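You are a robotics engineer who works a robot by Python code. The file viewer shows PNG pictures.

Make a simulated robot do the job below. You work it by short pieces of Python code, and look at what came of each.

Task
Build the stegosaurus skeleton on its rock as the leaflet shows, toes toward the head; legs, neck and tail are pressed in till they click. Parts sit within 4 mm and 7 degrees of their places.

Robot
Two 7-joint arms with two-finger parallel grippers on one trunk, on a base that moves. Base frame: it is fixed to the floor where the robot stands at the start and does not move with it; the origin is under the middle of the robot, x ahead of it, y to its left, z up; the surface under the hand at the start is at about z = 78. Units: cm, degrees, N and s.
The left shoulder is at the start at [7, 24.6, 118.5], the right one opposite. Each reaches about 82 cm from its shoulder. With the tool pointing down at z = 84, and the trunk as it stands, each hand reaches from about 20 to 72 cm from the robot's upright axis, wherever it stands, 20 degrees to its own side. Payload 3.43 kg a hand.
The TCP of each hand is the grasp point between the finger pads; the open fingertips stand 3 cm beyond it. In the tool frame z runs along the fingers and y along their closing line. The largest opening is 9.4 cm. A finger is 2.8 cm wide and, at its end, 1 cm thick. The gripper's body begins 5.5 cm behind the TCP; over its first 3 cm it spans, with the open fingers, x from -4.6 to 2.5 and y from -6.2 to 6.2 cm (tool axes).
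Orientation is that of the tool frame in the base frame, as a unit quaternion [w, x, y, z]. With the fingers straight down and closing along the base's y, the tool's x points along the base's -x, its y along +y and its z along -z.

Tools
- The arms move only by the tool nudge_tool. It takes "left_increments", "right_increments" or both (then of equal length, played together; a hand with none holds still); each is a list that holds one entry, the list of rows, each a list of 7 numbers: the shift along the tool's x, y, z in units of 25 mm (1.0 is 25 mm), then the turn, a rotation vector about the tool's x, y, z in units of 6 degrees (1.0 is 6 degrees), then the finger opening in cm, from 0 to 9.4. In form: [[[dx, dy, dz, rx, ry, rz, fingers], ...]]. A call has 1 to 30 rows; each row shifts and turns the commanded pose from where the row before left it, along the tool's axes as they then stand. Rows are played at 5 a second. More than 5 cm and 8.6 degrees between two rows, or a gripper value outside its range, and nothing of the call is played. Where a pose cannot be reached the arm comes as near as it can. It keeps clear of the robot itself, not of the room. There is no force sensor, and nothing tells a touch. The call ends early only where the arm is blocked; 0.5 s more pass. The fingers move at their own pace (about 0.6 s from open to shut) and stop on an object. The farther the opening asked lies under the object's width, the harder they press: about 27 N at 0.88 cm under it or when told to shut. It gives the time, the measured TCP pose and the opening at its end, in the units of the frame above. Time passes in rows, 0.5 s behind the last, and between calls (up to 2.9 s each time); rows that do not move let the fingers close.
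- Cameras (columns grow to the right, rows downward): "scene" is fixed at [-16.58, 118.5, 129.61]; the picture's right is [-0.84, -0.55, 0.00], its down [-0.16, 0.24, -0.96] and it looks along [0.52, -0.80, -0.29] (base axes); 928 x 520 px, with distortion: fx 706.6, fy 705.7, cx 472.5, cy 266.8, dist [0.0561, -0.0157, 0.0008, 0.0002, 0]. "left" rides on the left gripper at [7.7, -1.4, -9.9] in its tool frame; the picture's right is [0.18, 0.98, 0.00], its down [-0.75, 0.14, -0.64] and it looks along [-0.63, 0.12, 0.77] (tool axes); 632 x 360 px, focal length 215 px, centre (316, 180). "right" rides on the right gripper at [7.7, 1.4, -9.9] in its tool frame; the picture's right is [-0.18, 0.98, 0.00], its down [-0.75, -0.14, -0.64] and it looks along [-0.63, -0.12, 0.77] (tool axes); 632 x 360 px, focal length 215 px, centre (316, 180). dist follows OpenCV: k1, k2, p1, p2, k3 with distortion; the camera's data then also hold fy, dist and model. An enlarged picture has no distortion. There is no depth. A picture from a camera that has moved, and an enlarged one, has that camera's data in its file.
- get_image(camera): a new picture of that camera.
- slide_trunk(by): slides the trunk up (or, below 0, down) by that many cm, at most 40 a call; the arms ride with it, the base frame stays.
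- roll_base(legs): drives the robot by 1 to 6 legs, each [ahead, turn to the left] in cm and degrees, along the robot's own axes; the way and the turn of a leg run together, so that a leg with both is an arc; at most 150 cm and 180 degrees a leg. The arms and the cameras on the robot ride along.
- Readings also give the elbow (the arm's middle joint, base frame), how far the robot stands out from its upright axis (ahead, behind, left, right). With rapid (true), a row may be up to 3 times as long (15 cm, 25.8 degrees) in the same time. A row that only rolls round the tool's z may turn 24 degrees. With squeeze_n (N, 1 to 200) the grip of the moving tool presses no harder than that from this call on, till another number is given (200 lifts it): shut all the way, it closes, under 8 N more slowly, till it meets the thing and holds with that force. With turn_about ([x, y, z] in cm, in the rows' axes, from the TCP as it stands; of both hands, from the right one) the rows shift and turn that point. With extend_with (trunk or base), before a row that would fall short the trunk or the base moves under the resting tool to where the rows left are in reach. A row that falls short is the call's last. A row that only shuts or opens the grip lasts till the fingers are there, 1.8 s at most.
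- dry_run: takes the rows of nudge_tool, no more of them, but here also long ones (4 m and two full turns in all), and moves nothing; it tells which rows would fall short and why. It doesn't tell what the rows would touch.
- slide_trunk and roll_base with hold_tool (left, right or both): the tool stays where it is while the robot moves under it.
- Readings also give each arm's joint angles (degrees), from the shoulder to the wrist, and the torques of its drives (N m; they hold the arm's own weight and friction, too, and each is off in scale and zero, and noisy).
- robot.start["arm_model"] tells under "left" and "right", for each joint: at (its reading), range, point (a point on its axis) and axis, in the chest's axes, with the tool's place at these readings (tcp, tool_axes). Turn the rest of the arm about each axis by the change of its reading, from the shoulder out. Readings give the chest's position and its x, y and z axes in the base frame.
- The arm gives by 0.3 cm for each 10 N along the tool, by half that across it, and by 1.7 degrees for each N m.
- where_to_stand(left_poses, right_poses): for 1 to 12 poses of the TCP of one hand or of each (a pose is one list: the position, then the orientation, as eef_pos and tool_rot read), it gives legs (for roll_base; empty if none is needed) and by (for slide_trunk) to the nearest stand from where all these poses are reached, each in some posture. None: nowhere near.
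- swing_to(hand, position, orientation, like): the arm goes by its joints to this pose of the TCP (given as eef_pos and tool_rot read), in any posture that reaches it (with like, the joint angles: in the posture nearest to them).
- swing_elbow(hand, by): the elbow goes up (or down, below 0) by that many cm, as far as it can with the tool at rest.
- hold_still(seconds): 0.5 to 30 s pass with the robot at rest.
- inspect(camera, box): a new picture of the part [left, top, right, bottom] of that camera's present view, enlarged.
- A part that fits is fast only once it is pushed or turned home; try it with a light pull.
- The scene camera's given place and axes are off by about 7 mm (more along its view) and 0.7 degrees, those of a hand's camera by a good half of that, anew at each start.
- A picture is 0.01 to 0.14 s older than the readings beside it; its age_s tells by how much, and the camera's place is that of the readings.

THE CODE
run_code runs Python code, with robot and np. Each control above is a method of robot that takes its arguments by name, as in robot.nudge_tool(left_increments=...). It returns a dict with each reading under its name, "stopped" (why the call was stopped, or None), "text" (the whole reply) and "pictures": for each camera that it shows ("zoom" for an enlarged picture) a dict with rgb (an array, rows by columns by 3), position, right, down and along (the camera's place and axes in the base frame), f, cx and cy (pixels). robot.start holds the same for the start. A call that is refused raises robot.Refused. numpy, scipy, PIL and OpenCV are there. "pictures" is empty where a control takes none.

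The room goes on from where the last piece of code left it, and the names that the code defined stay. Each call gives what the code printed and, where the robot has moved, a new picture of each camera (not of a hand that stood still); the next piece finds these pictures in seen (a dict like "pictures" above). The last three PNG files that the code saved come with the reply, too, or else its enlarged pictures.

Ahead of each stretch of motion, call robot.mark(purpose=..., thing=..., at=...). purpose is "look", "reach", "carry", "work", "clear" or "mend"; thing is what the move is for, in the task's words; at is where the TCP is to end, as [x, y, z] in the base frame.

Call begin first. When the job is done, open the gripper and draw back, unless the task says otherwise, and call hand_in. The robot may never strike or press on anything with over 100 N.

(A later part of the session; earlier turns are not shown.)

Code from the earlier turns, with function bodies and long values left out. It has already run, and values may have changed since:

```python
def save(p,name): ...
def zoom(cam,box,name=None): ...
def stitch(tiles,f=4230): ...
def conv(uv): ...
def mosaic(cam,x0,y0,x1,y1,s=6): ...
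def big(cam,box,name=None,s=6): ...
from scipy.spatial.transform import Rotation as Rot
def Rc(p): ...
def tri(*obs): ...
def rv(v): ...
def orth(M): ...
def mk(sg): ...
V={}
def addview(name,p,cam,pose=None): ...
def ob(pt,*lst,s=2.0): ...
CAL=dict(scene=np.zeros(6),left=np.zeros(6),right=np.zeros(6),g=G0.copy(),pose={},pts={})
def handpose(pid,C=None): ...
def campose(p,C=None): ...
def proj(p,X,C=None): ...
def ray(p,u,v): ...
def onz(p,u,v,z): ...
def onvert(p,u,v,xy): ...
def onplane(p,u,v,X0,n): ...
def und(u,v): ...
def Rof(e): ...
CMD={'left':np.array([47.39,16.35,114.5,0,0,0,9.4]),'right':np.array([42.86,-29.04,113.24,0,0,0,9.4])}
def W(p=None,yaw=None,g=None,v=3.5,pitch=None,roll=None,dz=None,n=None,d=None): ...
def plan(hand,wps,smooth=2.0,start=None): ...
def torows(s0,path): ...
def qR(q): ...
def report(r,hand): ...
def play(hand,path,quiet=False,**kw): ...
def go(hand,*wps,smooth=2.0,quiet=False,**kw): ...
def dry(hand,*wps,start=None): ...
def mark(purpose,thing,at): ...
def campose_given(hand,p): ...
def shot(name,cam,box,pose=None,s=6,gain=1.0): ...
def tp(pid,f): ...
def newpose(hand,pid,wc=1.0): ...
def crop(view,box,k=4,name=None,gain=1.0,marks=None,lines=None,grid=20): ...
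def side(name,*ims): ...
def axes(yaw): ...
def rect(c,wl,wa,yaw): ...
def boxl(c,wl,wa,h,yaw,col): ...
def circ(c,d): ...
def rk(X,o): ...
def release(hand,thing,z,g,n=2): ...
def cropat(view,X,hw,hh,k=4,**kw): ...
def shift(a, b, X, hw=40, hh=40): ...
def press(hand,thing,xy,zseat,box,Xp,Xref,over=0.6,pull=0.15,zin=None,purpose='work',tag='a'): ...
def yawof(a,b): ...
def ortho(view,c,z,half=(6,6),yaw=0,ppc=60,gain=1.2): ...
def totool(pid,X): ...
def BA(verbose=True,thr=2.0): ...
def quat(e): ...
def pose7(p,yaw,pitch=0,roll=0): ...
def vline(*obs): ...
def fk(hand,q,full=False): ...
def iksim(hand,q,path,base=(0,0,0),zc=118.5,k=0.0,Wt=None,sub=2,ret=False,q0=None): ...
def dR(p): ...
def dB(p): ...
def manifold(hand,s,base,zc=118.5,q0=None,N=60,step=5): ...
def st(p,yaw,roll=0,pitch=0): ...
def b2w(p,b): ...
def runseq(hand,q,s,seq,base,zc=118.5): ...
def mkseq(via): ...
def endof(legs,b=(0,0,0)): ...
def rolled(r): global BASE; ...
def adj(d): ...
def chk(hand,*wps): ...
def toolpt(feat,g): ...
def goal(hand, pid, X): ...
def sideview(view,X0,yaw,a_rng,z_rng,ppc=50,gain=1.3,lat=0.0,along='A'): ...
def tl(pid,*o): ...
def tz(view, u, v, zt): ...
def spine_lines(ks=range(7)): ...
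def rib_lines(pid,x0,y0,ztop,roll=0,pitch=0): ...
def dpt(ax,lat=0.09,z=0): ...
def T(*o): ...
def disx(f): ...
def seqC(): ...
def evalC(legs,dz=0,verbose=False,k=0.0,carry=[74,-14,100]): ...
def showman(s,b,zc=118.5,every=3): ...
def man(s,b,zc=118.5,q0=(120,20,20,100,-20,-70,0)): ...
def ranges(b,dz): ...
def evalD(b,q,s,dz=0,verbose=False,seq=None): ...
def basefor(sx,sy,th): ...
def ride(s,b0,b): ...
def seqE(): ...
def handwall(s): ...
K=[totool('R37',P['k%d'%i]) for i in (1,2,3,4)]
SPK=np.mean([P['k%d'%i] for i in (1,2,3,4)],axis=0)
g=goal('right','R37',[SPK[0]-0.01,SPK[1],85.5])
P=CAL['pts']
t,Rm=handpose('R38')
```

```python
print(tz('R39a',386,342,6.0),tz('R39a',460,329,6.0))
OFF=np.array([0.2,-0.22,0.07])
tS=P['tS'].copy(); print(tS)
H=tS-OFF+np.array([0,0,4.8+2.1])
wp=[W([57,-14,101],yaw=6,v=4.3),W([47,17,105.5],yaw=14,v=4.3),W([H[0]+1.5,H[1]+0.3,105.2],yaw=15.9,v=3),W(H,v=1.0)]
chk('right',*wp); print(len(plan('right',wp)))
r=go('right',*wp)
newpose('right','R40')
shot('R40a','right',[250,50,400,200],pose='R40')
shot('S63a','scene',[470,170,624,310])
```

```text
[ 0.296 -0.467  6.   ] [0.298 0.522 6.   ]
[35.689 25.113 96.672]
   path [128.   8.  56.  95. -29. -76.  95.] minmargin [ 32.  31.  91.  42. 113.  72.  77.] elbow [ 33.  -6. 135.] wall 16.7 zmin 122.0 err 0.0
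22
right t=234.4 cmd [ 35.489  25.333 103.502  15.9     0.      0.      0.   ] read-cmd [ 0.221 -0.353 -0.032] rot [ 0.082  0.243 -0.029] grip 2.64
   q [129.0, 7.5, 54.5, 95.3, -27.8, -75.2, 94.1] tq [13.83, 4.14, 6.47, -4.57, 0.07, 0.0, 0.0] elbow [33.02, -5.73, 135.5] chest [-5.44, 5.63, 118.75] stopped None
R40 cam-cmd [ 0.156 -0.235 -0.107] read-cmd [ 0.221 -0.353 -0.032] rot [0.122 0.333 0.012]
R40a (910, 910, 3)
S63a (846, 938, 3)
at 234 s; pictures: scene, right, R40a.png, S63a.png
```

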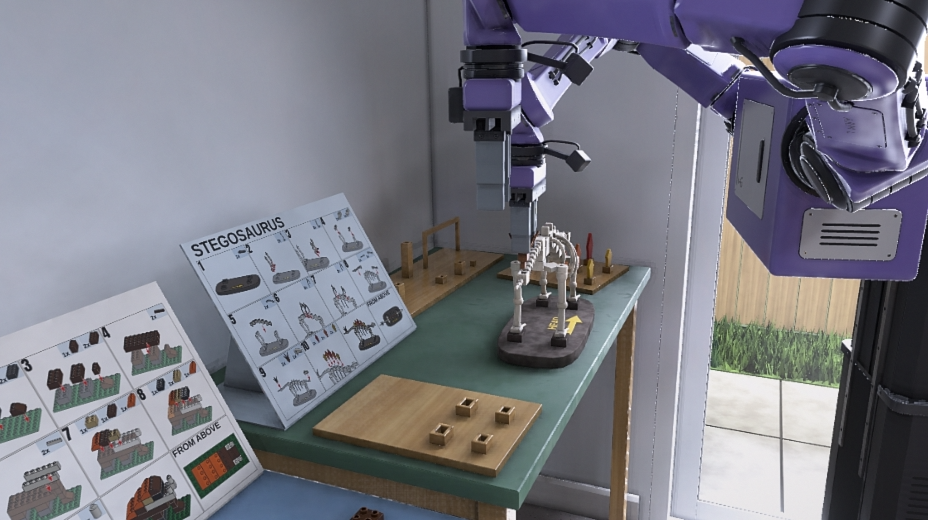

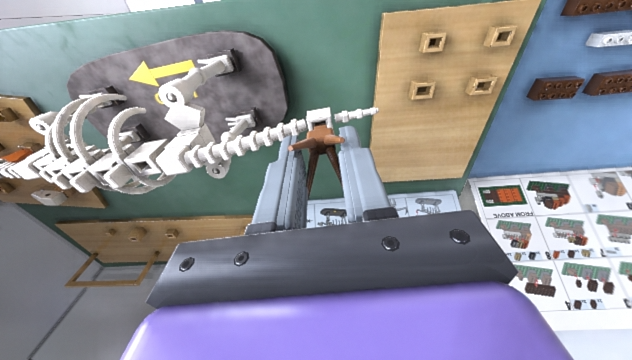

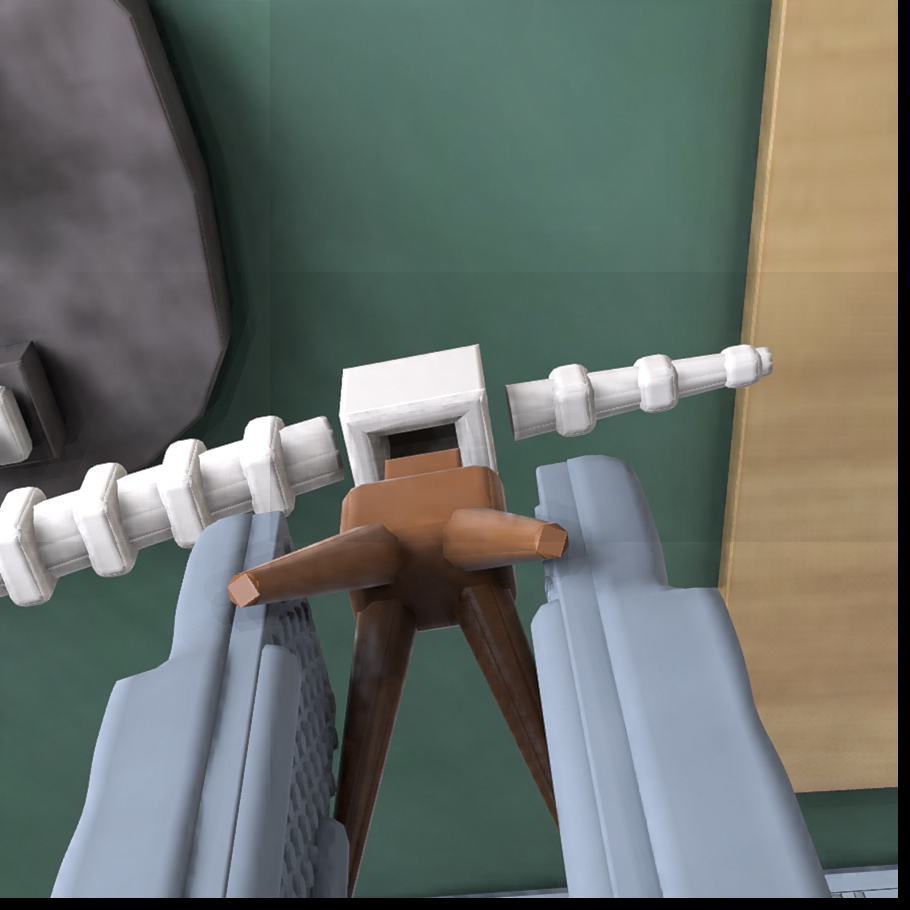

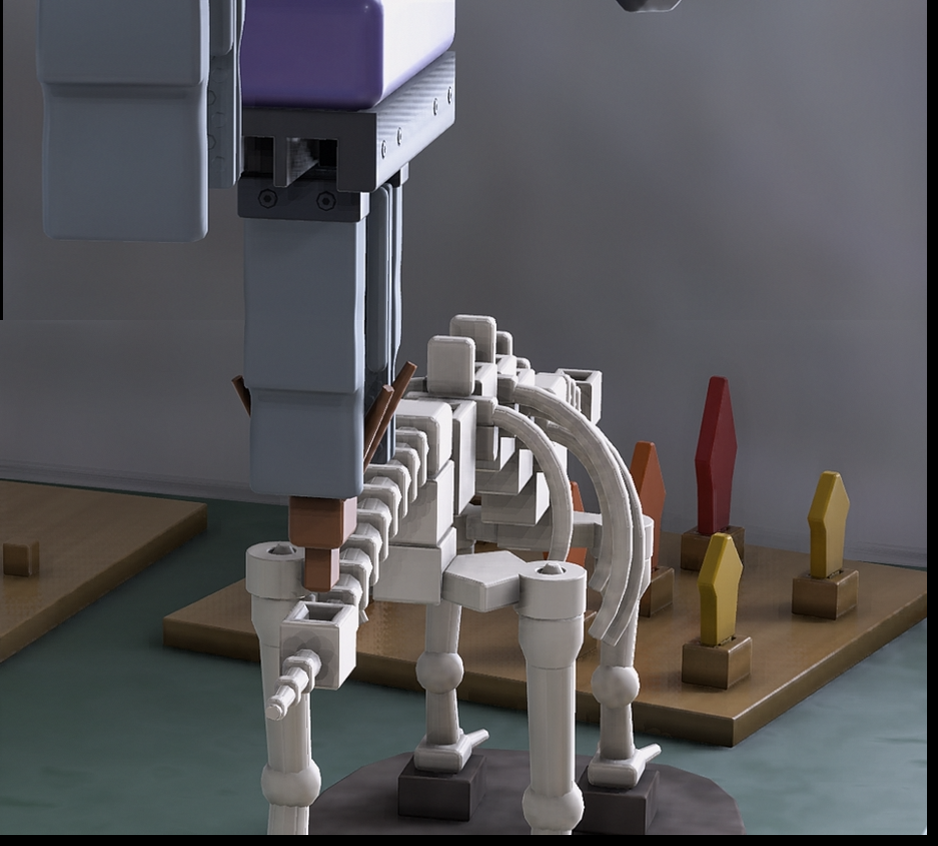

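```python
crop('S63a',[270,520,380,700],k=6,name='c1',grid=10)
crop('R40a',[320,330,520,500],k=5,name='c2')
shot('R40b','right',[0,70,250,230],pose='R40',s=4)
```

```text
R40b (650, 1010, 3)
at 234 s; pictures: c1.png, c2.png, R40b.png
```

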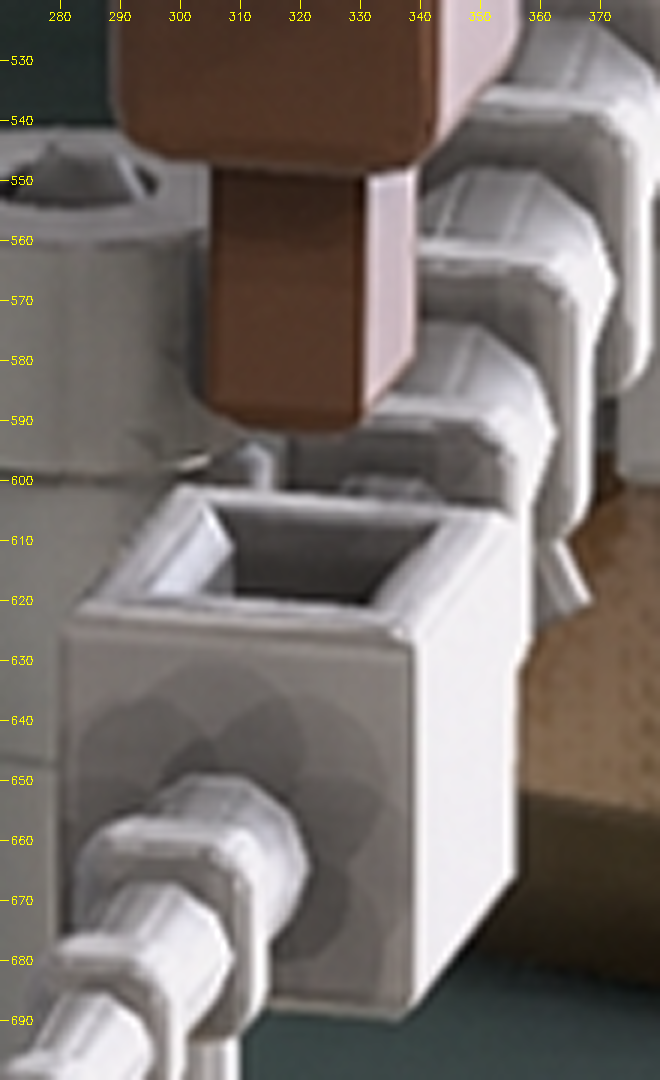

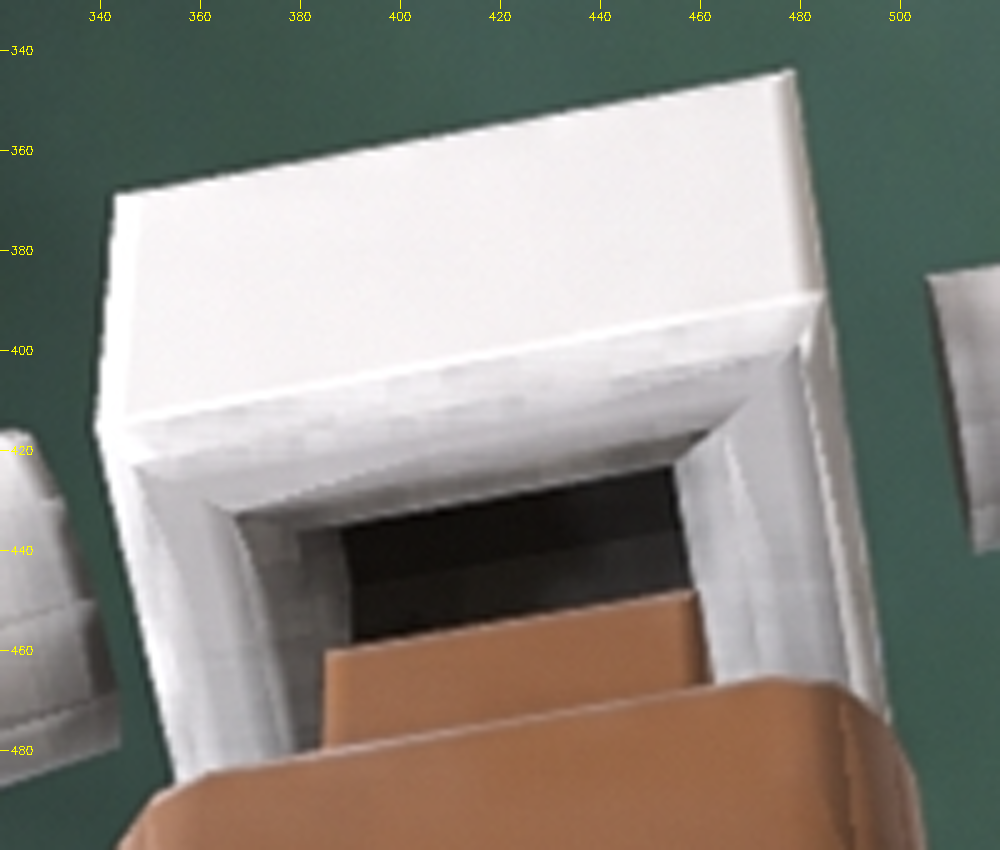

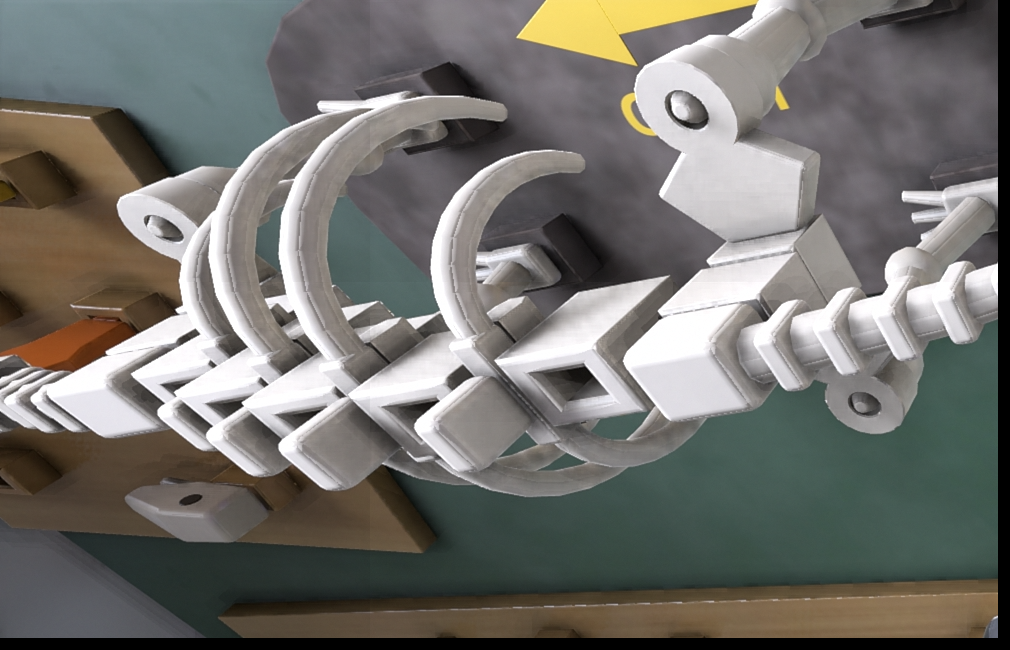

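```python
ob('pHN',('R40b',683,103)); ob('pHF',('R40b',862,405)); ob('pFN',('R40b',155,229)); ob('aT',('R40b',517,38)); ob('aL',('R40b',637,66))
ob('tc1',('R40a',484,389),('S63a',339,627)); ob('tc2',('R40a',340,415),('S63a',356,607))
BA(verbose=False);P=CAL['pts']; t,Rm=handpose('R40'); print(t,t-CMD['right'][:3])
print(tl('R40',('R40a',459,448),('S63a',330,590)),tl('R40',('R40a',385,460),('S63a',339,580)))
print(totool('R40',P['tc1']),totool('R40',P['tc2']),totool('R40',P['tS']),P['tc1'],P['tc2'])
```

```text
out ('L11b', 'pFN', 208, 94, 2.0) [0.678 4.254]
  out ('R2b', 'pHN', 608, 290, 2.0) [-0.252 -4.443]
  out ('R9a', 'd3', 406, 524, 2.0) [ 1.647 -4.027]
  out ('R13a', 'pFF', 123, 35, 2.0) [ 1.303 -4.871]
  out ('R40b', 'pHN', 683, 103, 2.0) [-0.131  7.169]
[ 35.646  25.079 103.527] [ 0.157 -0.254  0.024]
(array([0.31, 0.5 , 6.05]), [0.02, 0.02]) (array([ 0.32, -0.49,  6.05]), [0.02, 0.02])
[0.664 0.932 6.911] [ 0.651 -1.053  6.94 ] [-0.09   0.001  6.858] [34.71  25.802 96.622] [35.266 23.897 96.587]
at 234 s; pictures: none, as the robot has not moved
```

```python
xy=CMD['right'][:2]+(Rm@np.array([-0.09,-0.05,0]))[:2]
zs=CMD['right'][2]-2.03
mark('carry','spikes',[xy[0],xy[1],zs])
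r=go('right',W([xy[0],xy[1],zs+1.4],v=0.7),W([xy[0],xy[1],zs],v=0.45),smooth=1)
shot('R41a','right',[250,50,400,200])
shot('S64a','scene',[470,170,624,310])
print(shift('S63a','S64a',P['tc1']+np.array([0,0,-1]),20,20), shift('S63a','S64a',P['nS'],20,20))
crop('S64a',[250,520,400,730],k=5,name='c1',grid=10)
```

```text
right t=236.1 cmd [ 35.589  25.31  101.472  15.9     0.      0.      0.   ] read-cmd [ 0.101 -0.25  -0.042] rot [ 0.082  0.243 -0.029] grip 2.64
   q [126.8, 7.1, 53.8, 95.5, -30.6, -73.0, 94.2] tq [13.03, 2.67, 6.32, -4.84, -0.01, 0.07, -0.09] elbow [33.69, -5.53, 134.55] chest [-5.45, 5.63, 118.7] stopped None
R41a (910, 910, 3)
S64a (846, 938, 3)
[ 0.731 -0.17   0.993] [-0.155  0.126  0.997]
at 236 s; pictures: scene, right, R41a.png, S64a.png, c1.png
```

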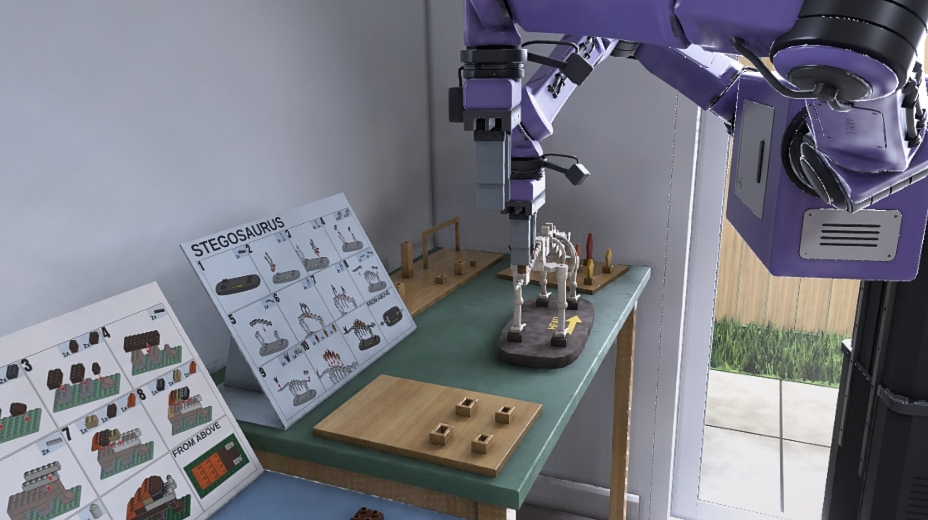

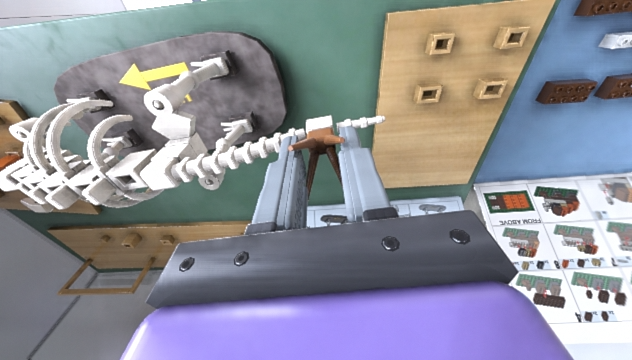

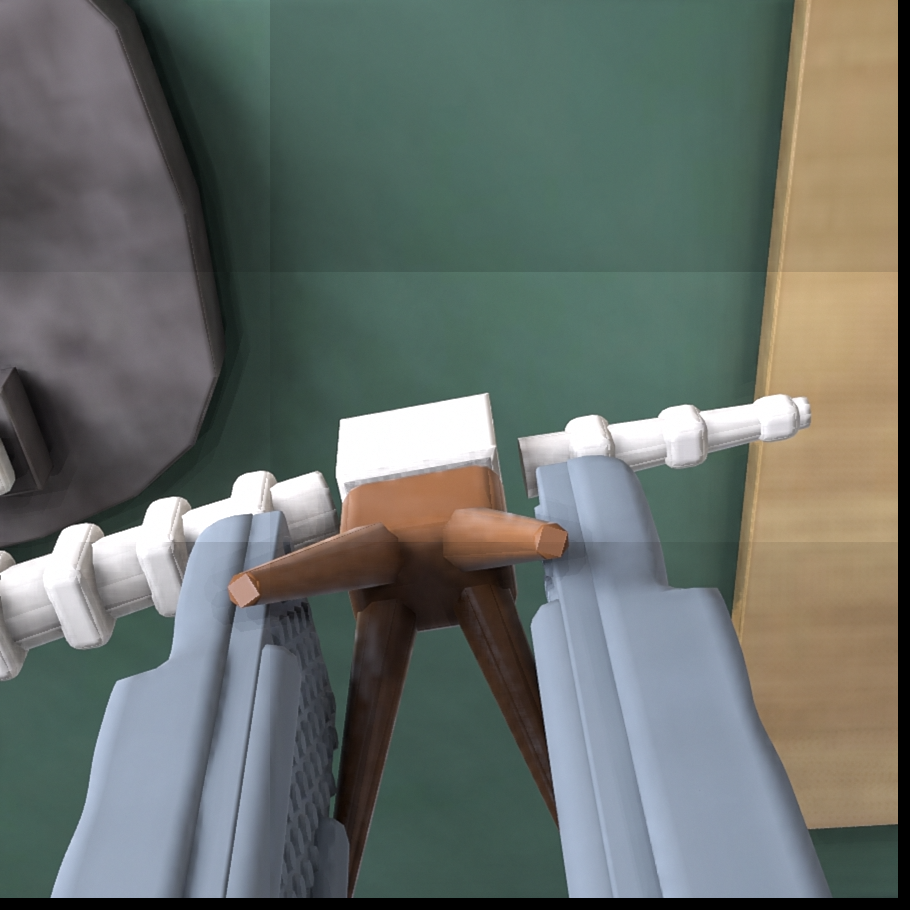

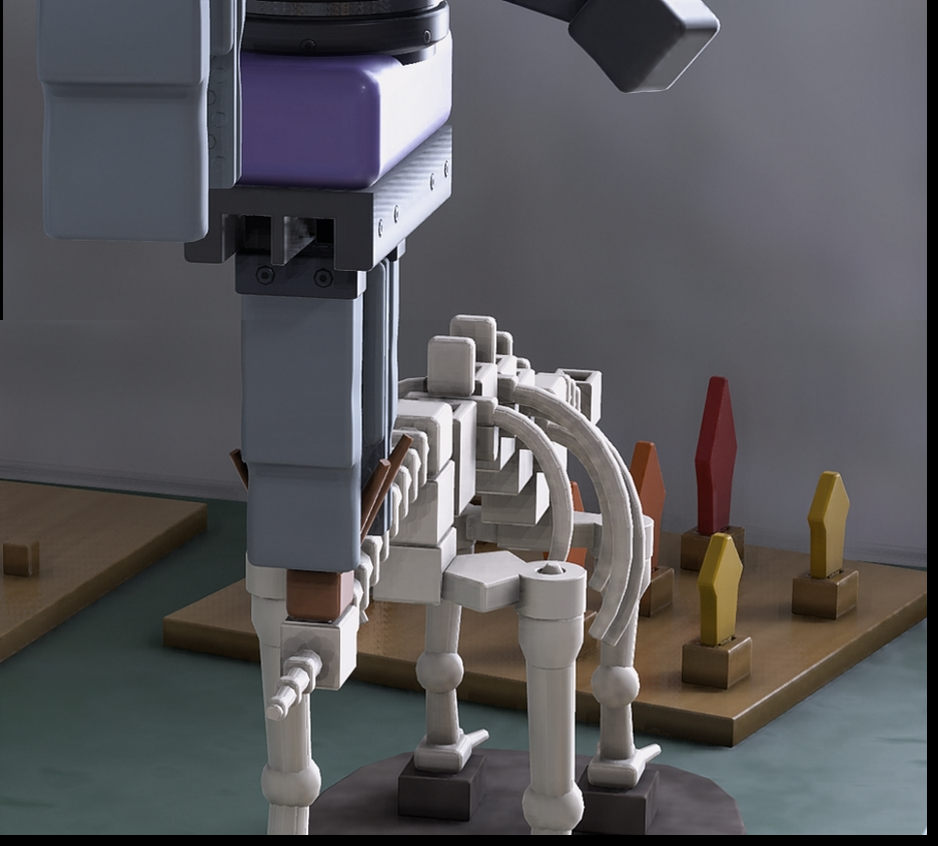

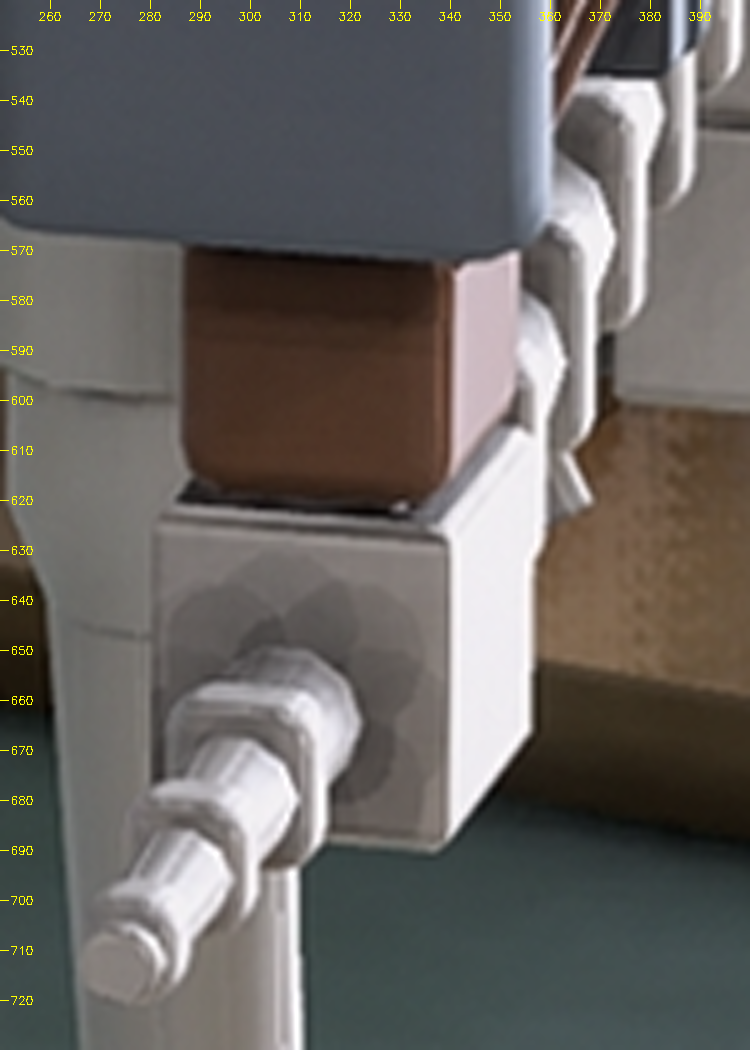

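```python
print(T(('R37b',490,181),('R38b',568,205),('R0',461,617)))
print('stand',T(('R37b',487,121),('R38b',535,114)),T(('R37b',336,149),('R38b',342,149)),T(('R37b',550,147),('R38b',624,152)))
print('ridge far',T(('R37b',415,381),('R38b',462,450)),'snout',T(('R37b',152,287),('R38b',133,329)),T(('R37b',153,345),('R38b',126,398)))
mark('clear','spikes',[xy[0],xy[1],106])
r=go('right',W([xy[0],xy[1],zs-0.05],n=1),W(g=4.4,n=2),W([xy[0],xy[1],103.5],v=1.5),W([xy[0],xy[1],106.2],v=2.7),smooth=1)
shot('S65a','scene',[470,170,624,310])
H=np.array([63.27,-26.0,88.6])-np.array([0.28,-0.25,0.03])
wp=[W([47,16,106],yaw=36,v=4.2),W([57,-10,99],yaw=76,v=4.3),W([H[0],H[1],92],yaw=89.8,v=4),W(H,v=1.7)]
chk('right',*wp)
```

```text
(array([ 62.14, -26.44,  82.15]), array([0.02, 0.01, 0.03]))
stand (array([ 62.19, -25.21,  79.62]), array([0.01, 0.01])) (array([ 62.3 , -27.12,  79.33]), array([0., 0.])) (array([ 62.33, -24.93,  80.72]), array([0., 0.]))
ridge far (array([ 64.24, -27.37,  83.11]), array([0.01, 0.01])) snout (array([ 62.78, -30.5 ,  82.  ]), array([0.02, 0.02])) (array([ 63.66, -30.41,  81.92]), array([0., 0.]))
right t=238.2 cmd [ 35.589  25.31  106.2    15.9     0.      0.      4.4  ] read-cmd [ 0.141 -0.28   0.02 ] rot [ 0.082  0.243 -0.029] grip 4.36
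   q [130.9, 8.6, 56.2, 94.4, -24.8, -79.5, 94.6] tq [13.27, 3.24, 6.56, -4.99, 0.13, -0.06, -0.05] elbow [32.77, -6.31, 136.2] chest [-5.45, 5.64, 118.76] stopped None
S65a (846, 938, 3)
   path [102.  70.  52.  69. -53. -80. -48.] minmargin [ 40.  33.  91.  44. 109.  70.  79.] elbow [ 33. -33. 120.] wall 18.1 zmin 120.0 err 0.0
at 238 s; pictures: scene, right, S65a.png
```

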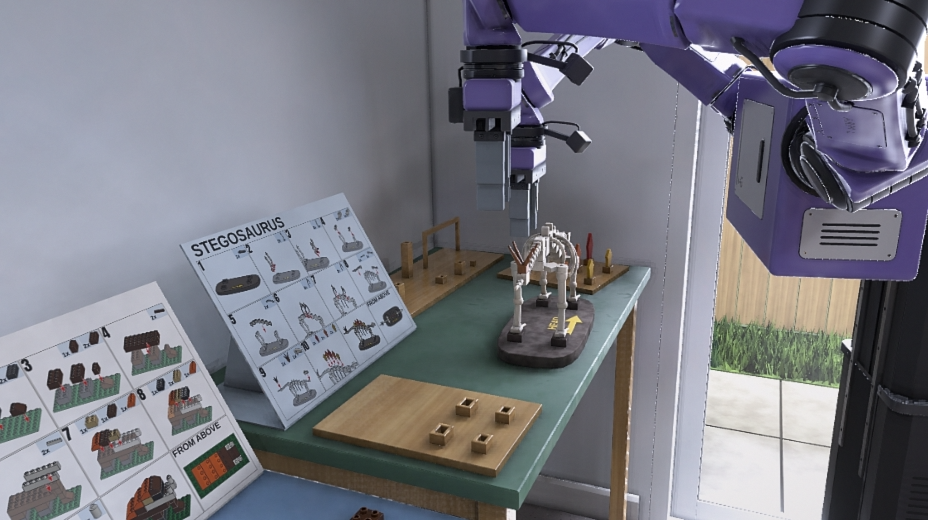

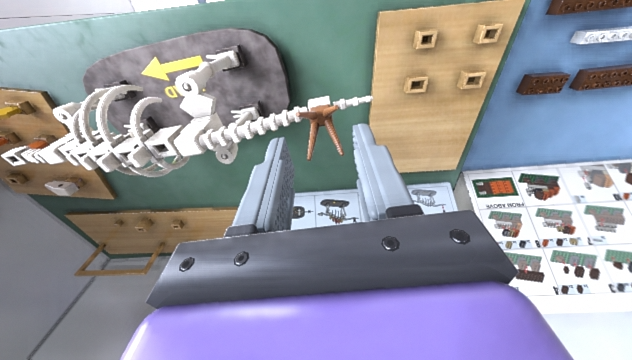

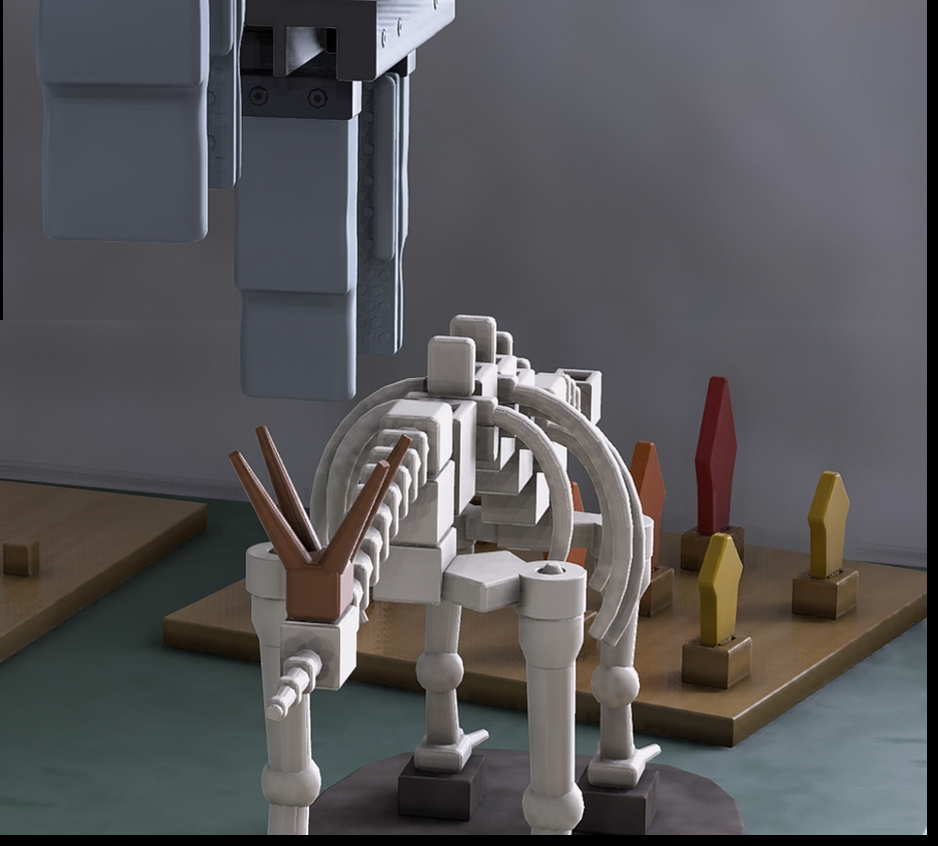

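```python
mark('reach','skull',[H[0],H[1],84.2])
r=go('right',*wp)
newpose('right','R42')
shot('R42a','right',[240,10,400,180],pose='R42')
shot('S66a','scene',[470,160,624,290])
```

```text
right t=242.4 cmd [ 62.99 -25.75  88.57  89.8    0.     0.     4.4 ] read-cmd [ 0.32 -0.14  0.11] rot [-0.162  0.162  0.038] grip 4.36
   q [103.4, 69.6, 51.4, 68.8, -52.5, -80.3, -48.4] tq [10.86, -3.17, 7.21, -2.13, -0.1, 0.01, -0.12] elbow [32.84, -33.47, 119.6] chest [-5.49, 5.71, 118.49] stopped None
R42 cam-cmd [ 0.335 -0.292  0.083] read-cmd [ 0.32 -0.14  0.11] rot [-0.101  0.108  0.027]
R42a (1030, 970, 3)
S66a (786, 938, 3)
at 242 s; pictures: scene, right, R42a.png, S66a.png
```

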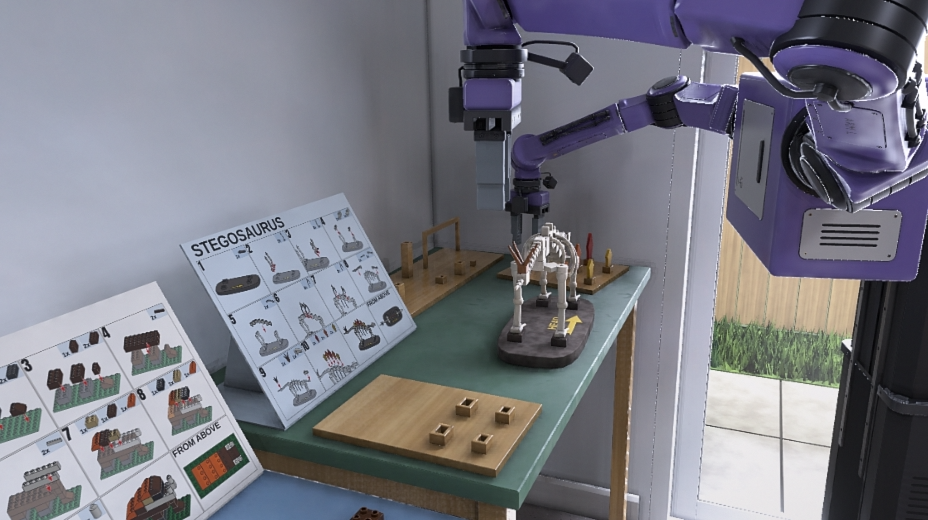

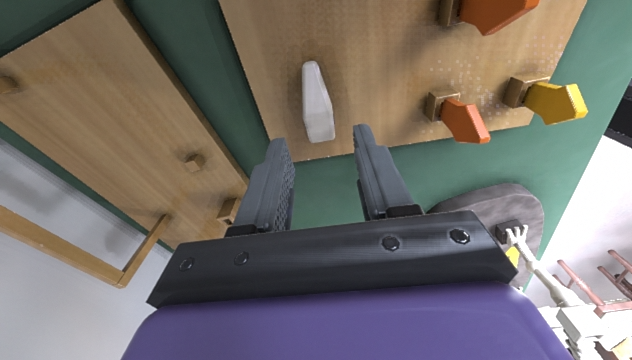

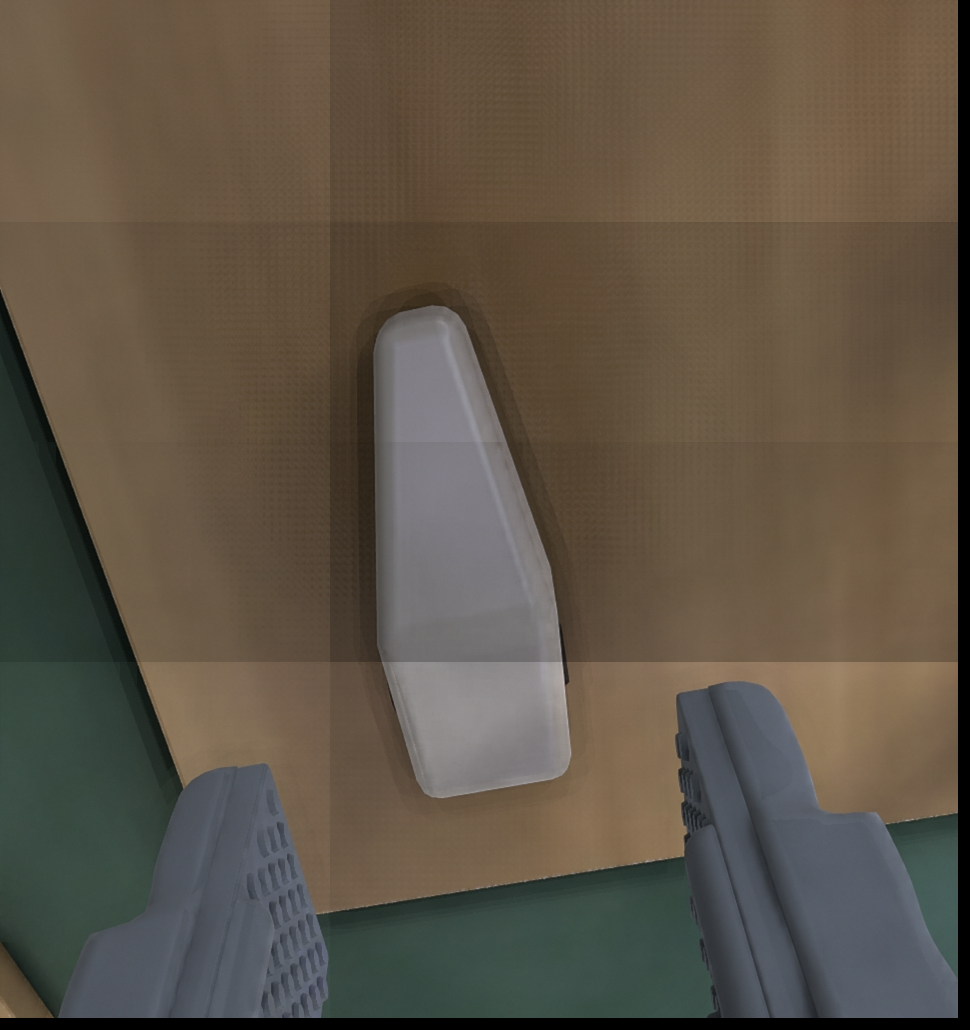

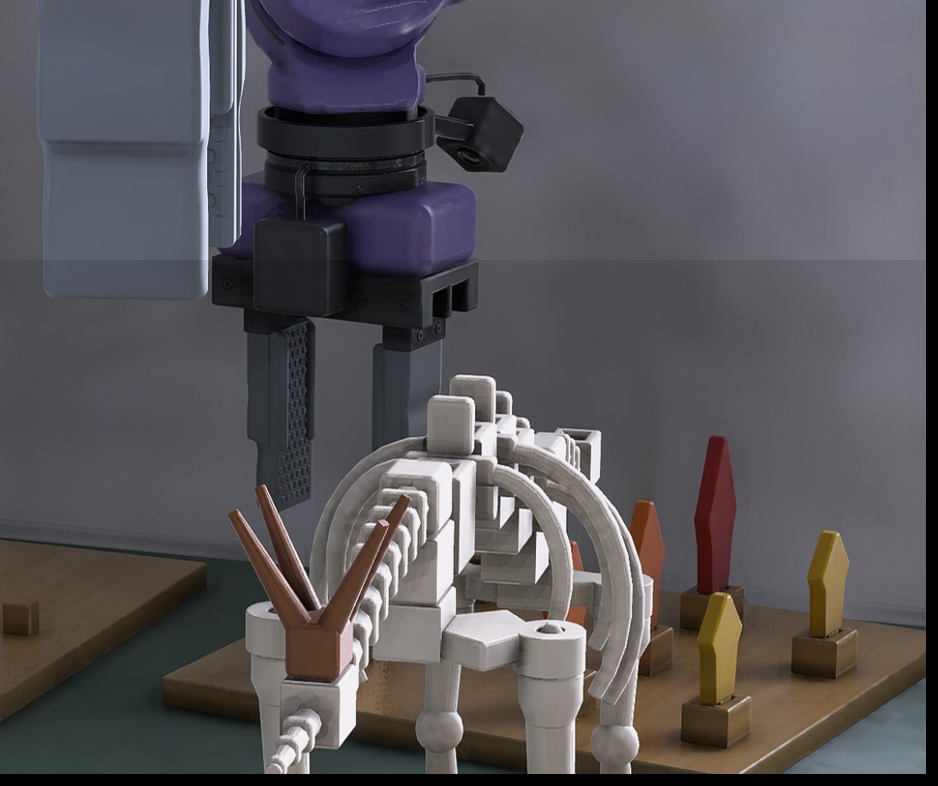

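```python
shot('R42b','right',[420,60,600,160],pose='R42')
for k,uv in zip(['b1','b3','b4'],[(228,284),(363,298),(404,301)]): ob('T:R42:'+k,('S66a',)+uv)
print([ (k,proj(V['R42b'],P[k]).round(0)) for k in ('o1','y1','T2b')])
```

```text
R42b (610, 1090, 3)
[('o1', array([382., 476.])), ('y1', array([962., 326.])), ('T2b', array([650., 382.]))]
at 242 s; pictures: R42b.png
```

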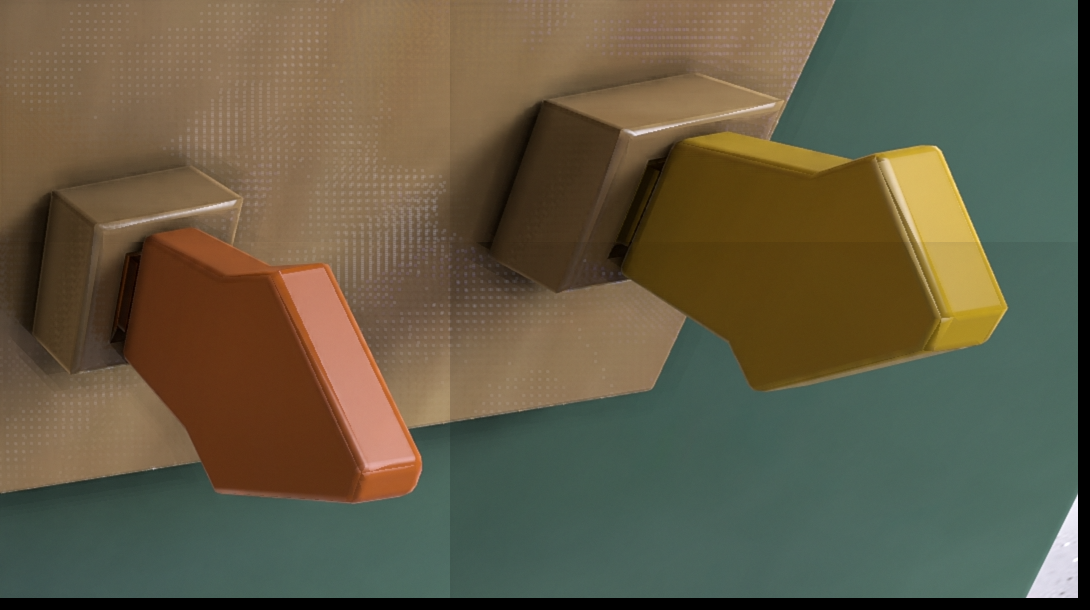

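```python
ob('o1',('R42b',388,481)); ob('y1',('R42b',967,328)); ob('T2b',('R42b',652,389))
BA(verbose=False);P=CAL['pts']; t,Rm=handpose('R42'); print(t,t-CMD['right'][:3],np.degrees(Rot.from_matrix(Rof(CMD['right'][3:6]).T@Rm).as_rotvec()))
def tw(view,pid,u,v,z): X=onz(V[view],u,v,z); return X.round(2),totool(pid,X).round(2)
for nm,u,v,z in [('rearL',420,790,82.9),('rearR',571,765,82.9),('ridgeL',378,645,83.0),('ridgeR',556,615,83.0),('snoutL',376,340,81.8),('snoutR',465,325,81.8),('rear edge',497,790,83.0),('eyeR',566,655,82.15)]:
    print(nm,*tw('R42a','R42',u,v,z))
for k in ('o1','o2','y1','y2','red'): print(k,P[k])
for uv in [(1002,396),(963,393),(1029,388)]: print(onz(V['S_far'],*uv,80.72))
for uv in [(1001,435),(963,429)]: print(onz(V['S_far'],*uv,79.11))
for v,uv in [('R37b',(487,121)),('R37b',(336,149)),('R38b',(535,114)),('R38b',(342,149))]: print(onz(V[v],*uv,79.11))
```

```text
out ('L1a', 'hipc', 745, 483, 2.0) [3.759 1.425]
  out ('L11b', 'pFN', 208, 94, 2.0) [0.701 4.266]
  out ('R2b', 'pHN', 608, 290, 2.0) [-0.219 -4.415]
  out ('R9a', 'd3', 406, 524, 2.0) [ 1.648 -4.027]
  out ('R13a', 'pFF', 123, 35, 2.0) [ 1.336 -4.899]
  out ('S60a', 'nS', 520, 613, 2.0) [-4.016 -0.2  ]
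  out ('R40b', 'pHN', 683, 103, 2.0) [-0.166  7.088]
[ 63.236 -25.948  88.655] [ 0.246 -0.198  0.085] [-0.083  0.105 -0.037]
rearL [ 64.27 -25.17  82.9 ] [-0.79 -1.04  5.75]
rearR [ 62.2  -25.16  82.9 ] [-0.79  1.03  5.75]
ridgeL [ 64.35 -27.34  83.  ] [ 1.38 -1.13  5.66]
ridgeR [ 62.11 -27.3   83.  ] [1.35 1.11 5.66]
snoutL [ 63.71 -30.48  81.8 ] [ 4.51 -0.5   6.86]
snoutR [ 62.66 -30.44  81.8 ] [4.48 0.55 6.86]
rear edge [ 63.24 -25.03  83.  ] [-0.93 -0.    5.65]
eyeR [ 62.06 -26.38  82.15] [0.43 1.17 6.51]
o1 [ 52.74  -24.936  86.117]
o2 [ 52.764 -31.932  86.1  ]
y1 [ 46.267 -24.945  84.957]
y2 [ 46.239 -35.433  84.938]
red [ 52.797 -38.886  87.343]
[ 62.654 -25.323  80.72 ]
[ 64.216 -24.888  80.72 ]
[ 62.267 -26.882  80.72 ]
[ 62.614 -25.198  79.11 ]
[ 64.341 -25.132  79.11 ]
[ 62.354 -24.928  79.11 ]
[ 62.361 -27.015  79.11 ]
[ 62.385 -24.841  79.11 ]
[ 62.386 -26.992  79.11 ]
at 242 s; pictures: none, as the robot has not moved
```

```python
g=goal('right','R42',[63.24,-26.3,84.2]); print(g)
mark('reach','skull',list(g))
r=go('right',W([g[0],g[1],86.4],v=1.3),W(g,v=1.1),W(n=1),W(g=2.7,n=1),W(g=0,n=1),W(n=2),smooth=1)
newpose('right','R43')
shot('R43a','right',[240,10,400,190],pose='R43')
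shot('R43b','right',[440,60,632,180],pose='R43',s=5)
shot('S67a','scene',[470,160,624,290])
```

```text
[ 62.994 -26.102  84.115]
right t=245.3 cmd [ 62.994 -26.102  84.115  89.8     0.      0.      0.   ] read-cmd [ 0.236 -0.228  0.015] rot [-0.081  0.081  0.362] grip 2.17
   q [96.8, 66.3, 50.2, 64.4, -51.2, -72.5, -53.9] tq [12.11, -1.29, 6.4, -2.6, 0.0, -0.02, -0.06] elbow [33.76, -31.91, 118.39] chest [-5.5, 5.72, 118.49] stopped None
R43 cam-cmd [ 0.169 -0.332 -0.054] read-cmd [ 0.236 -0.228  0.015] rot [-0.098  0.1    0.419]
R43a (1090, 970, 3)
R43b (610, 970, 3)
S67a (786, 938, 3)
at 245 s; pictures: scene, right, R43a.png, R43b.png, S67a.png
```

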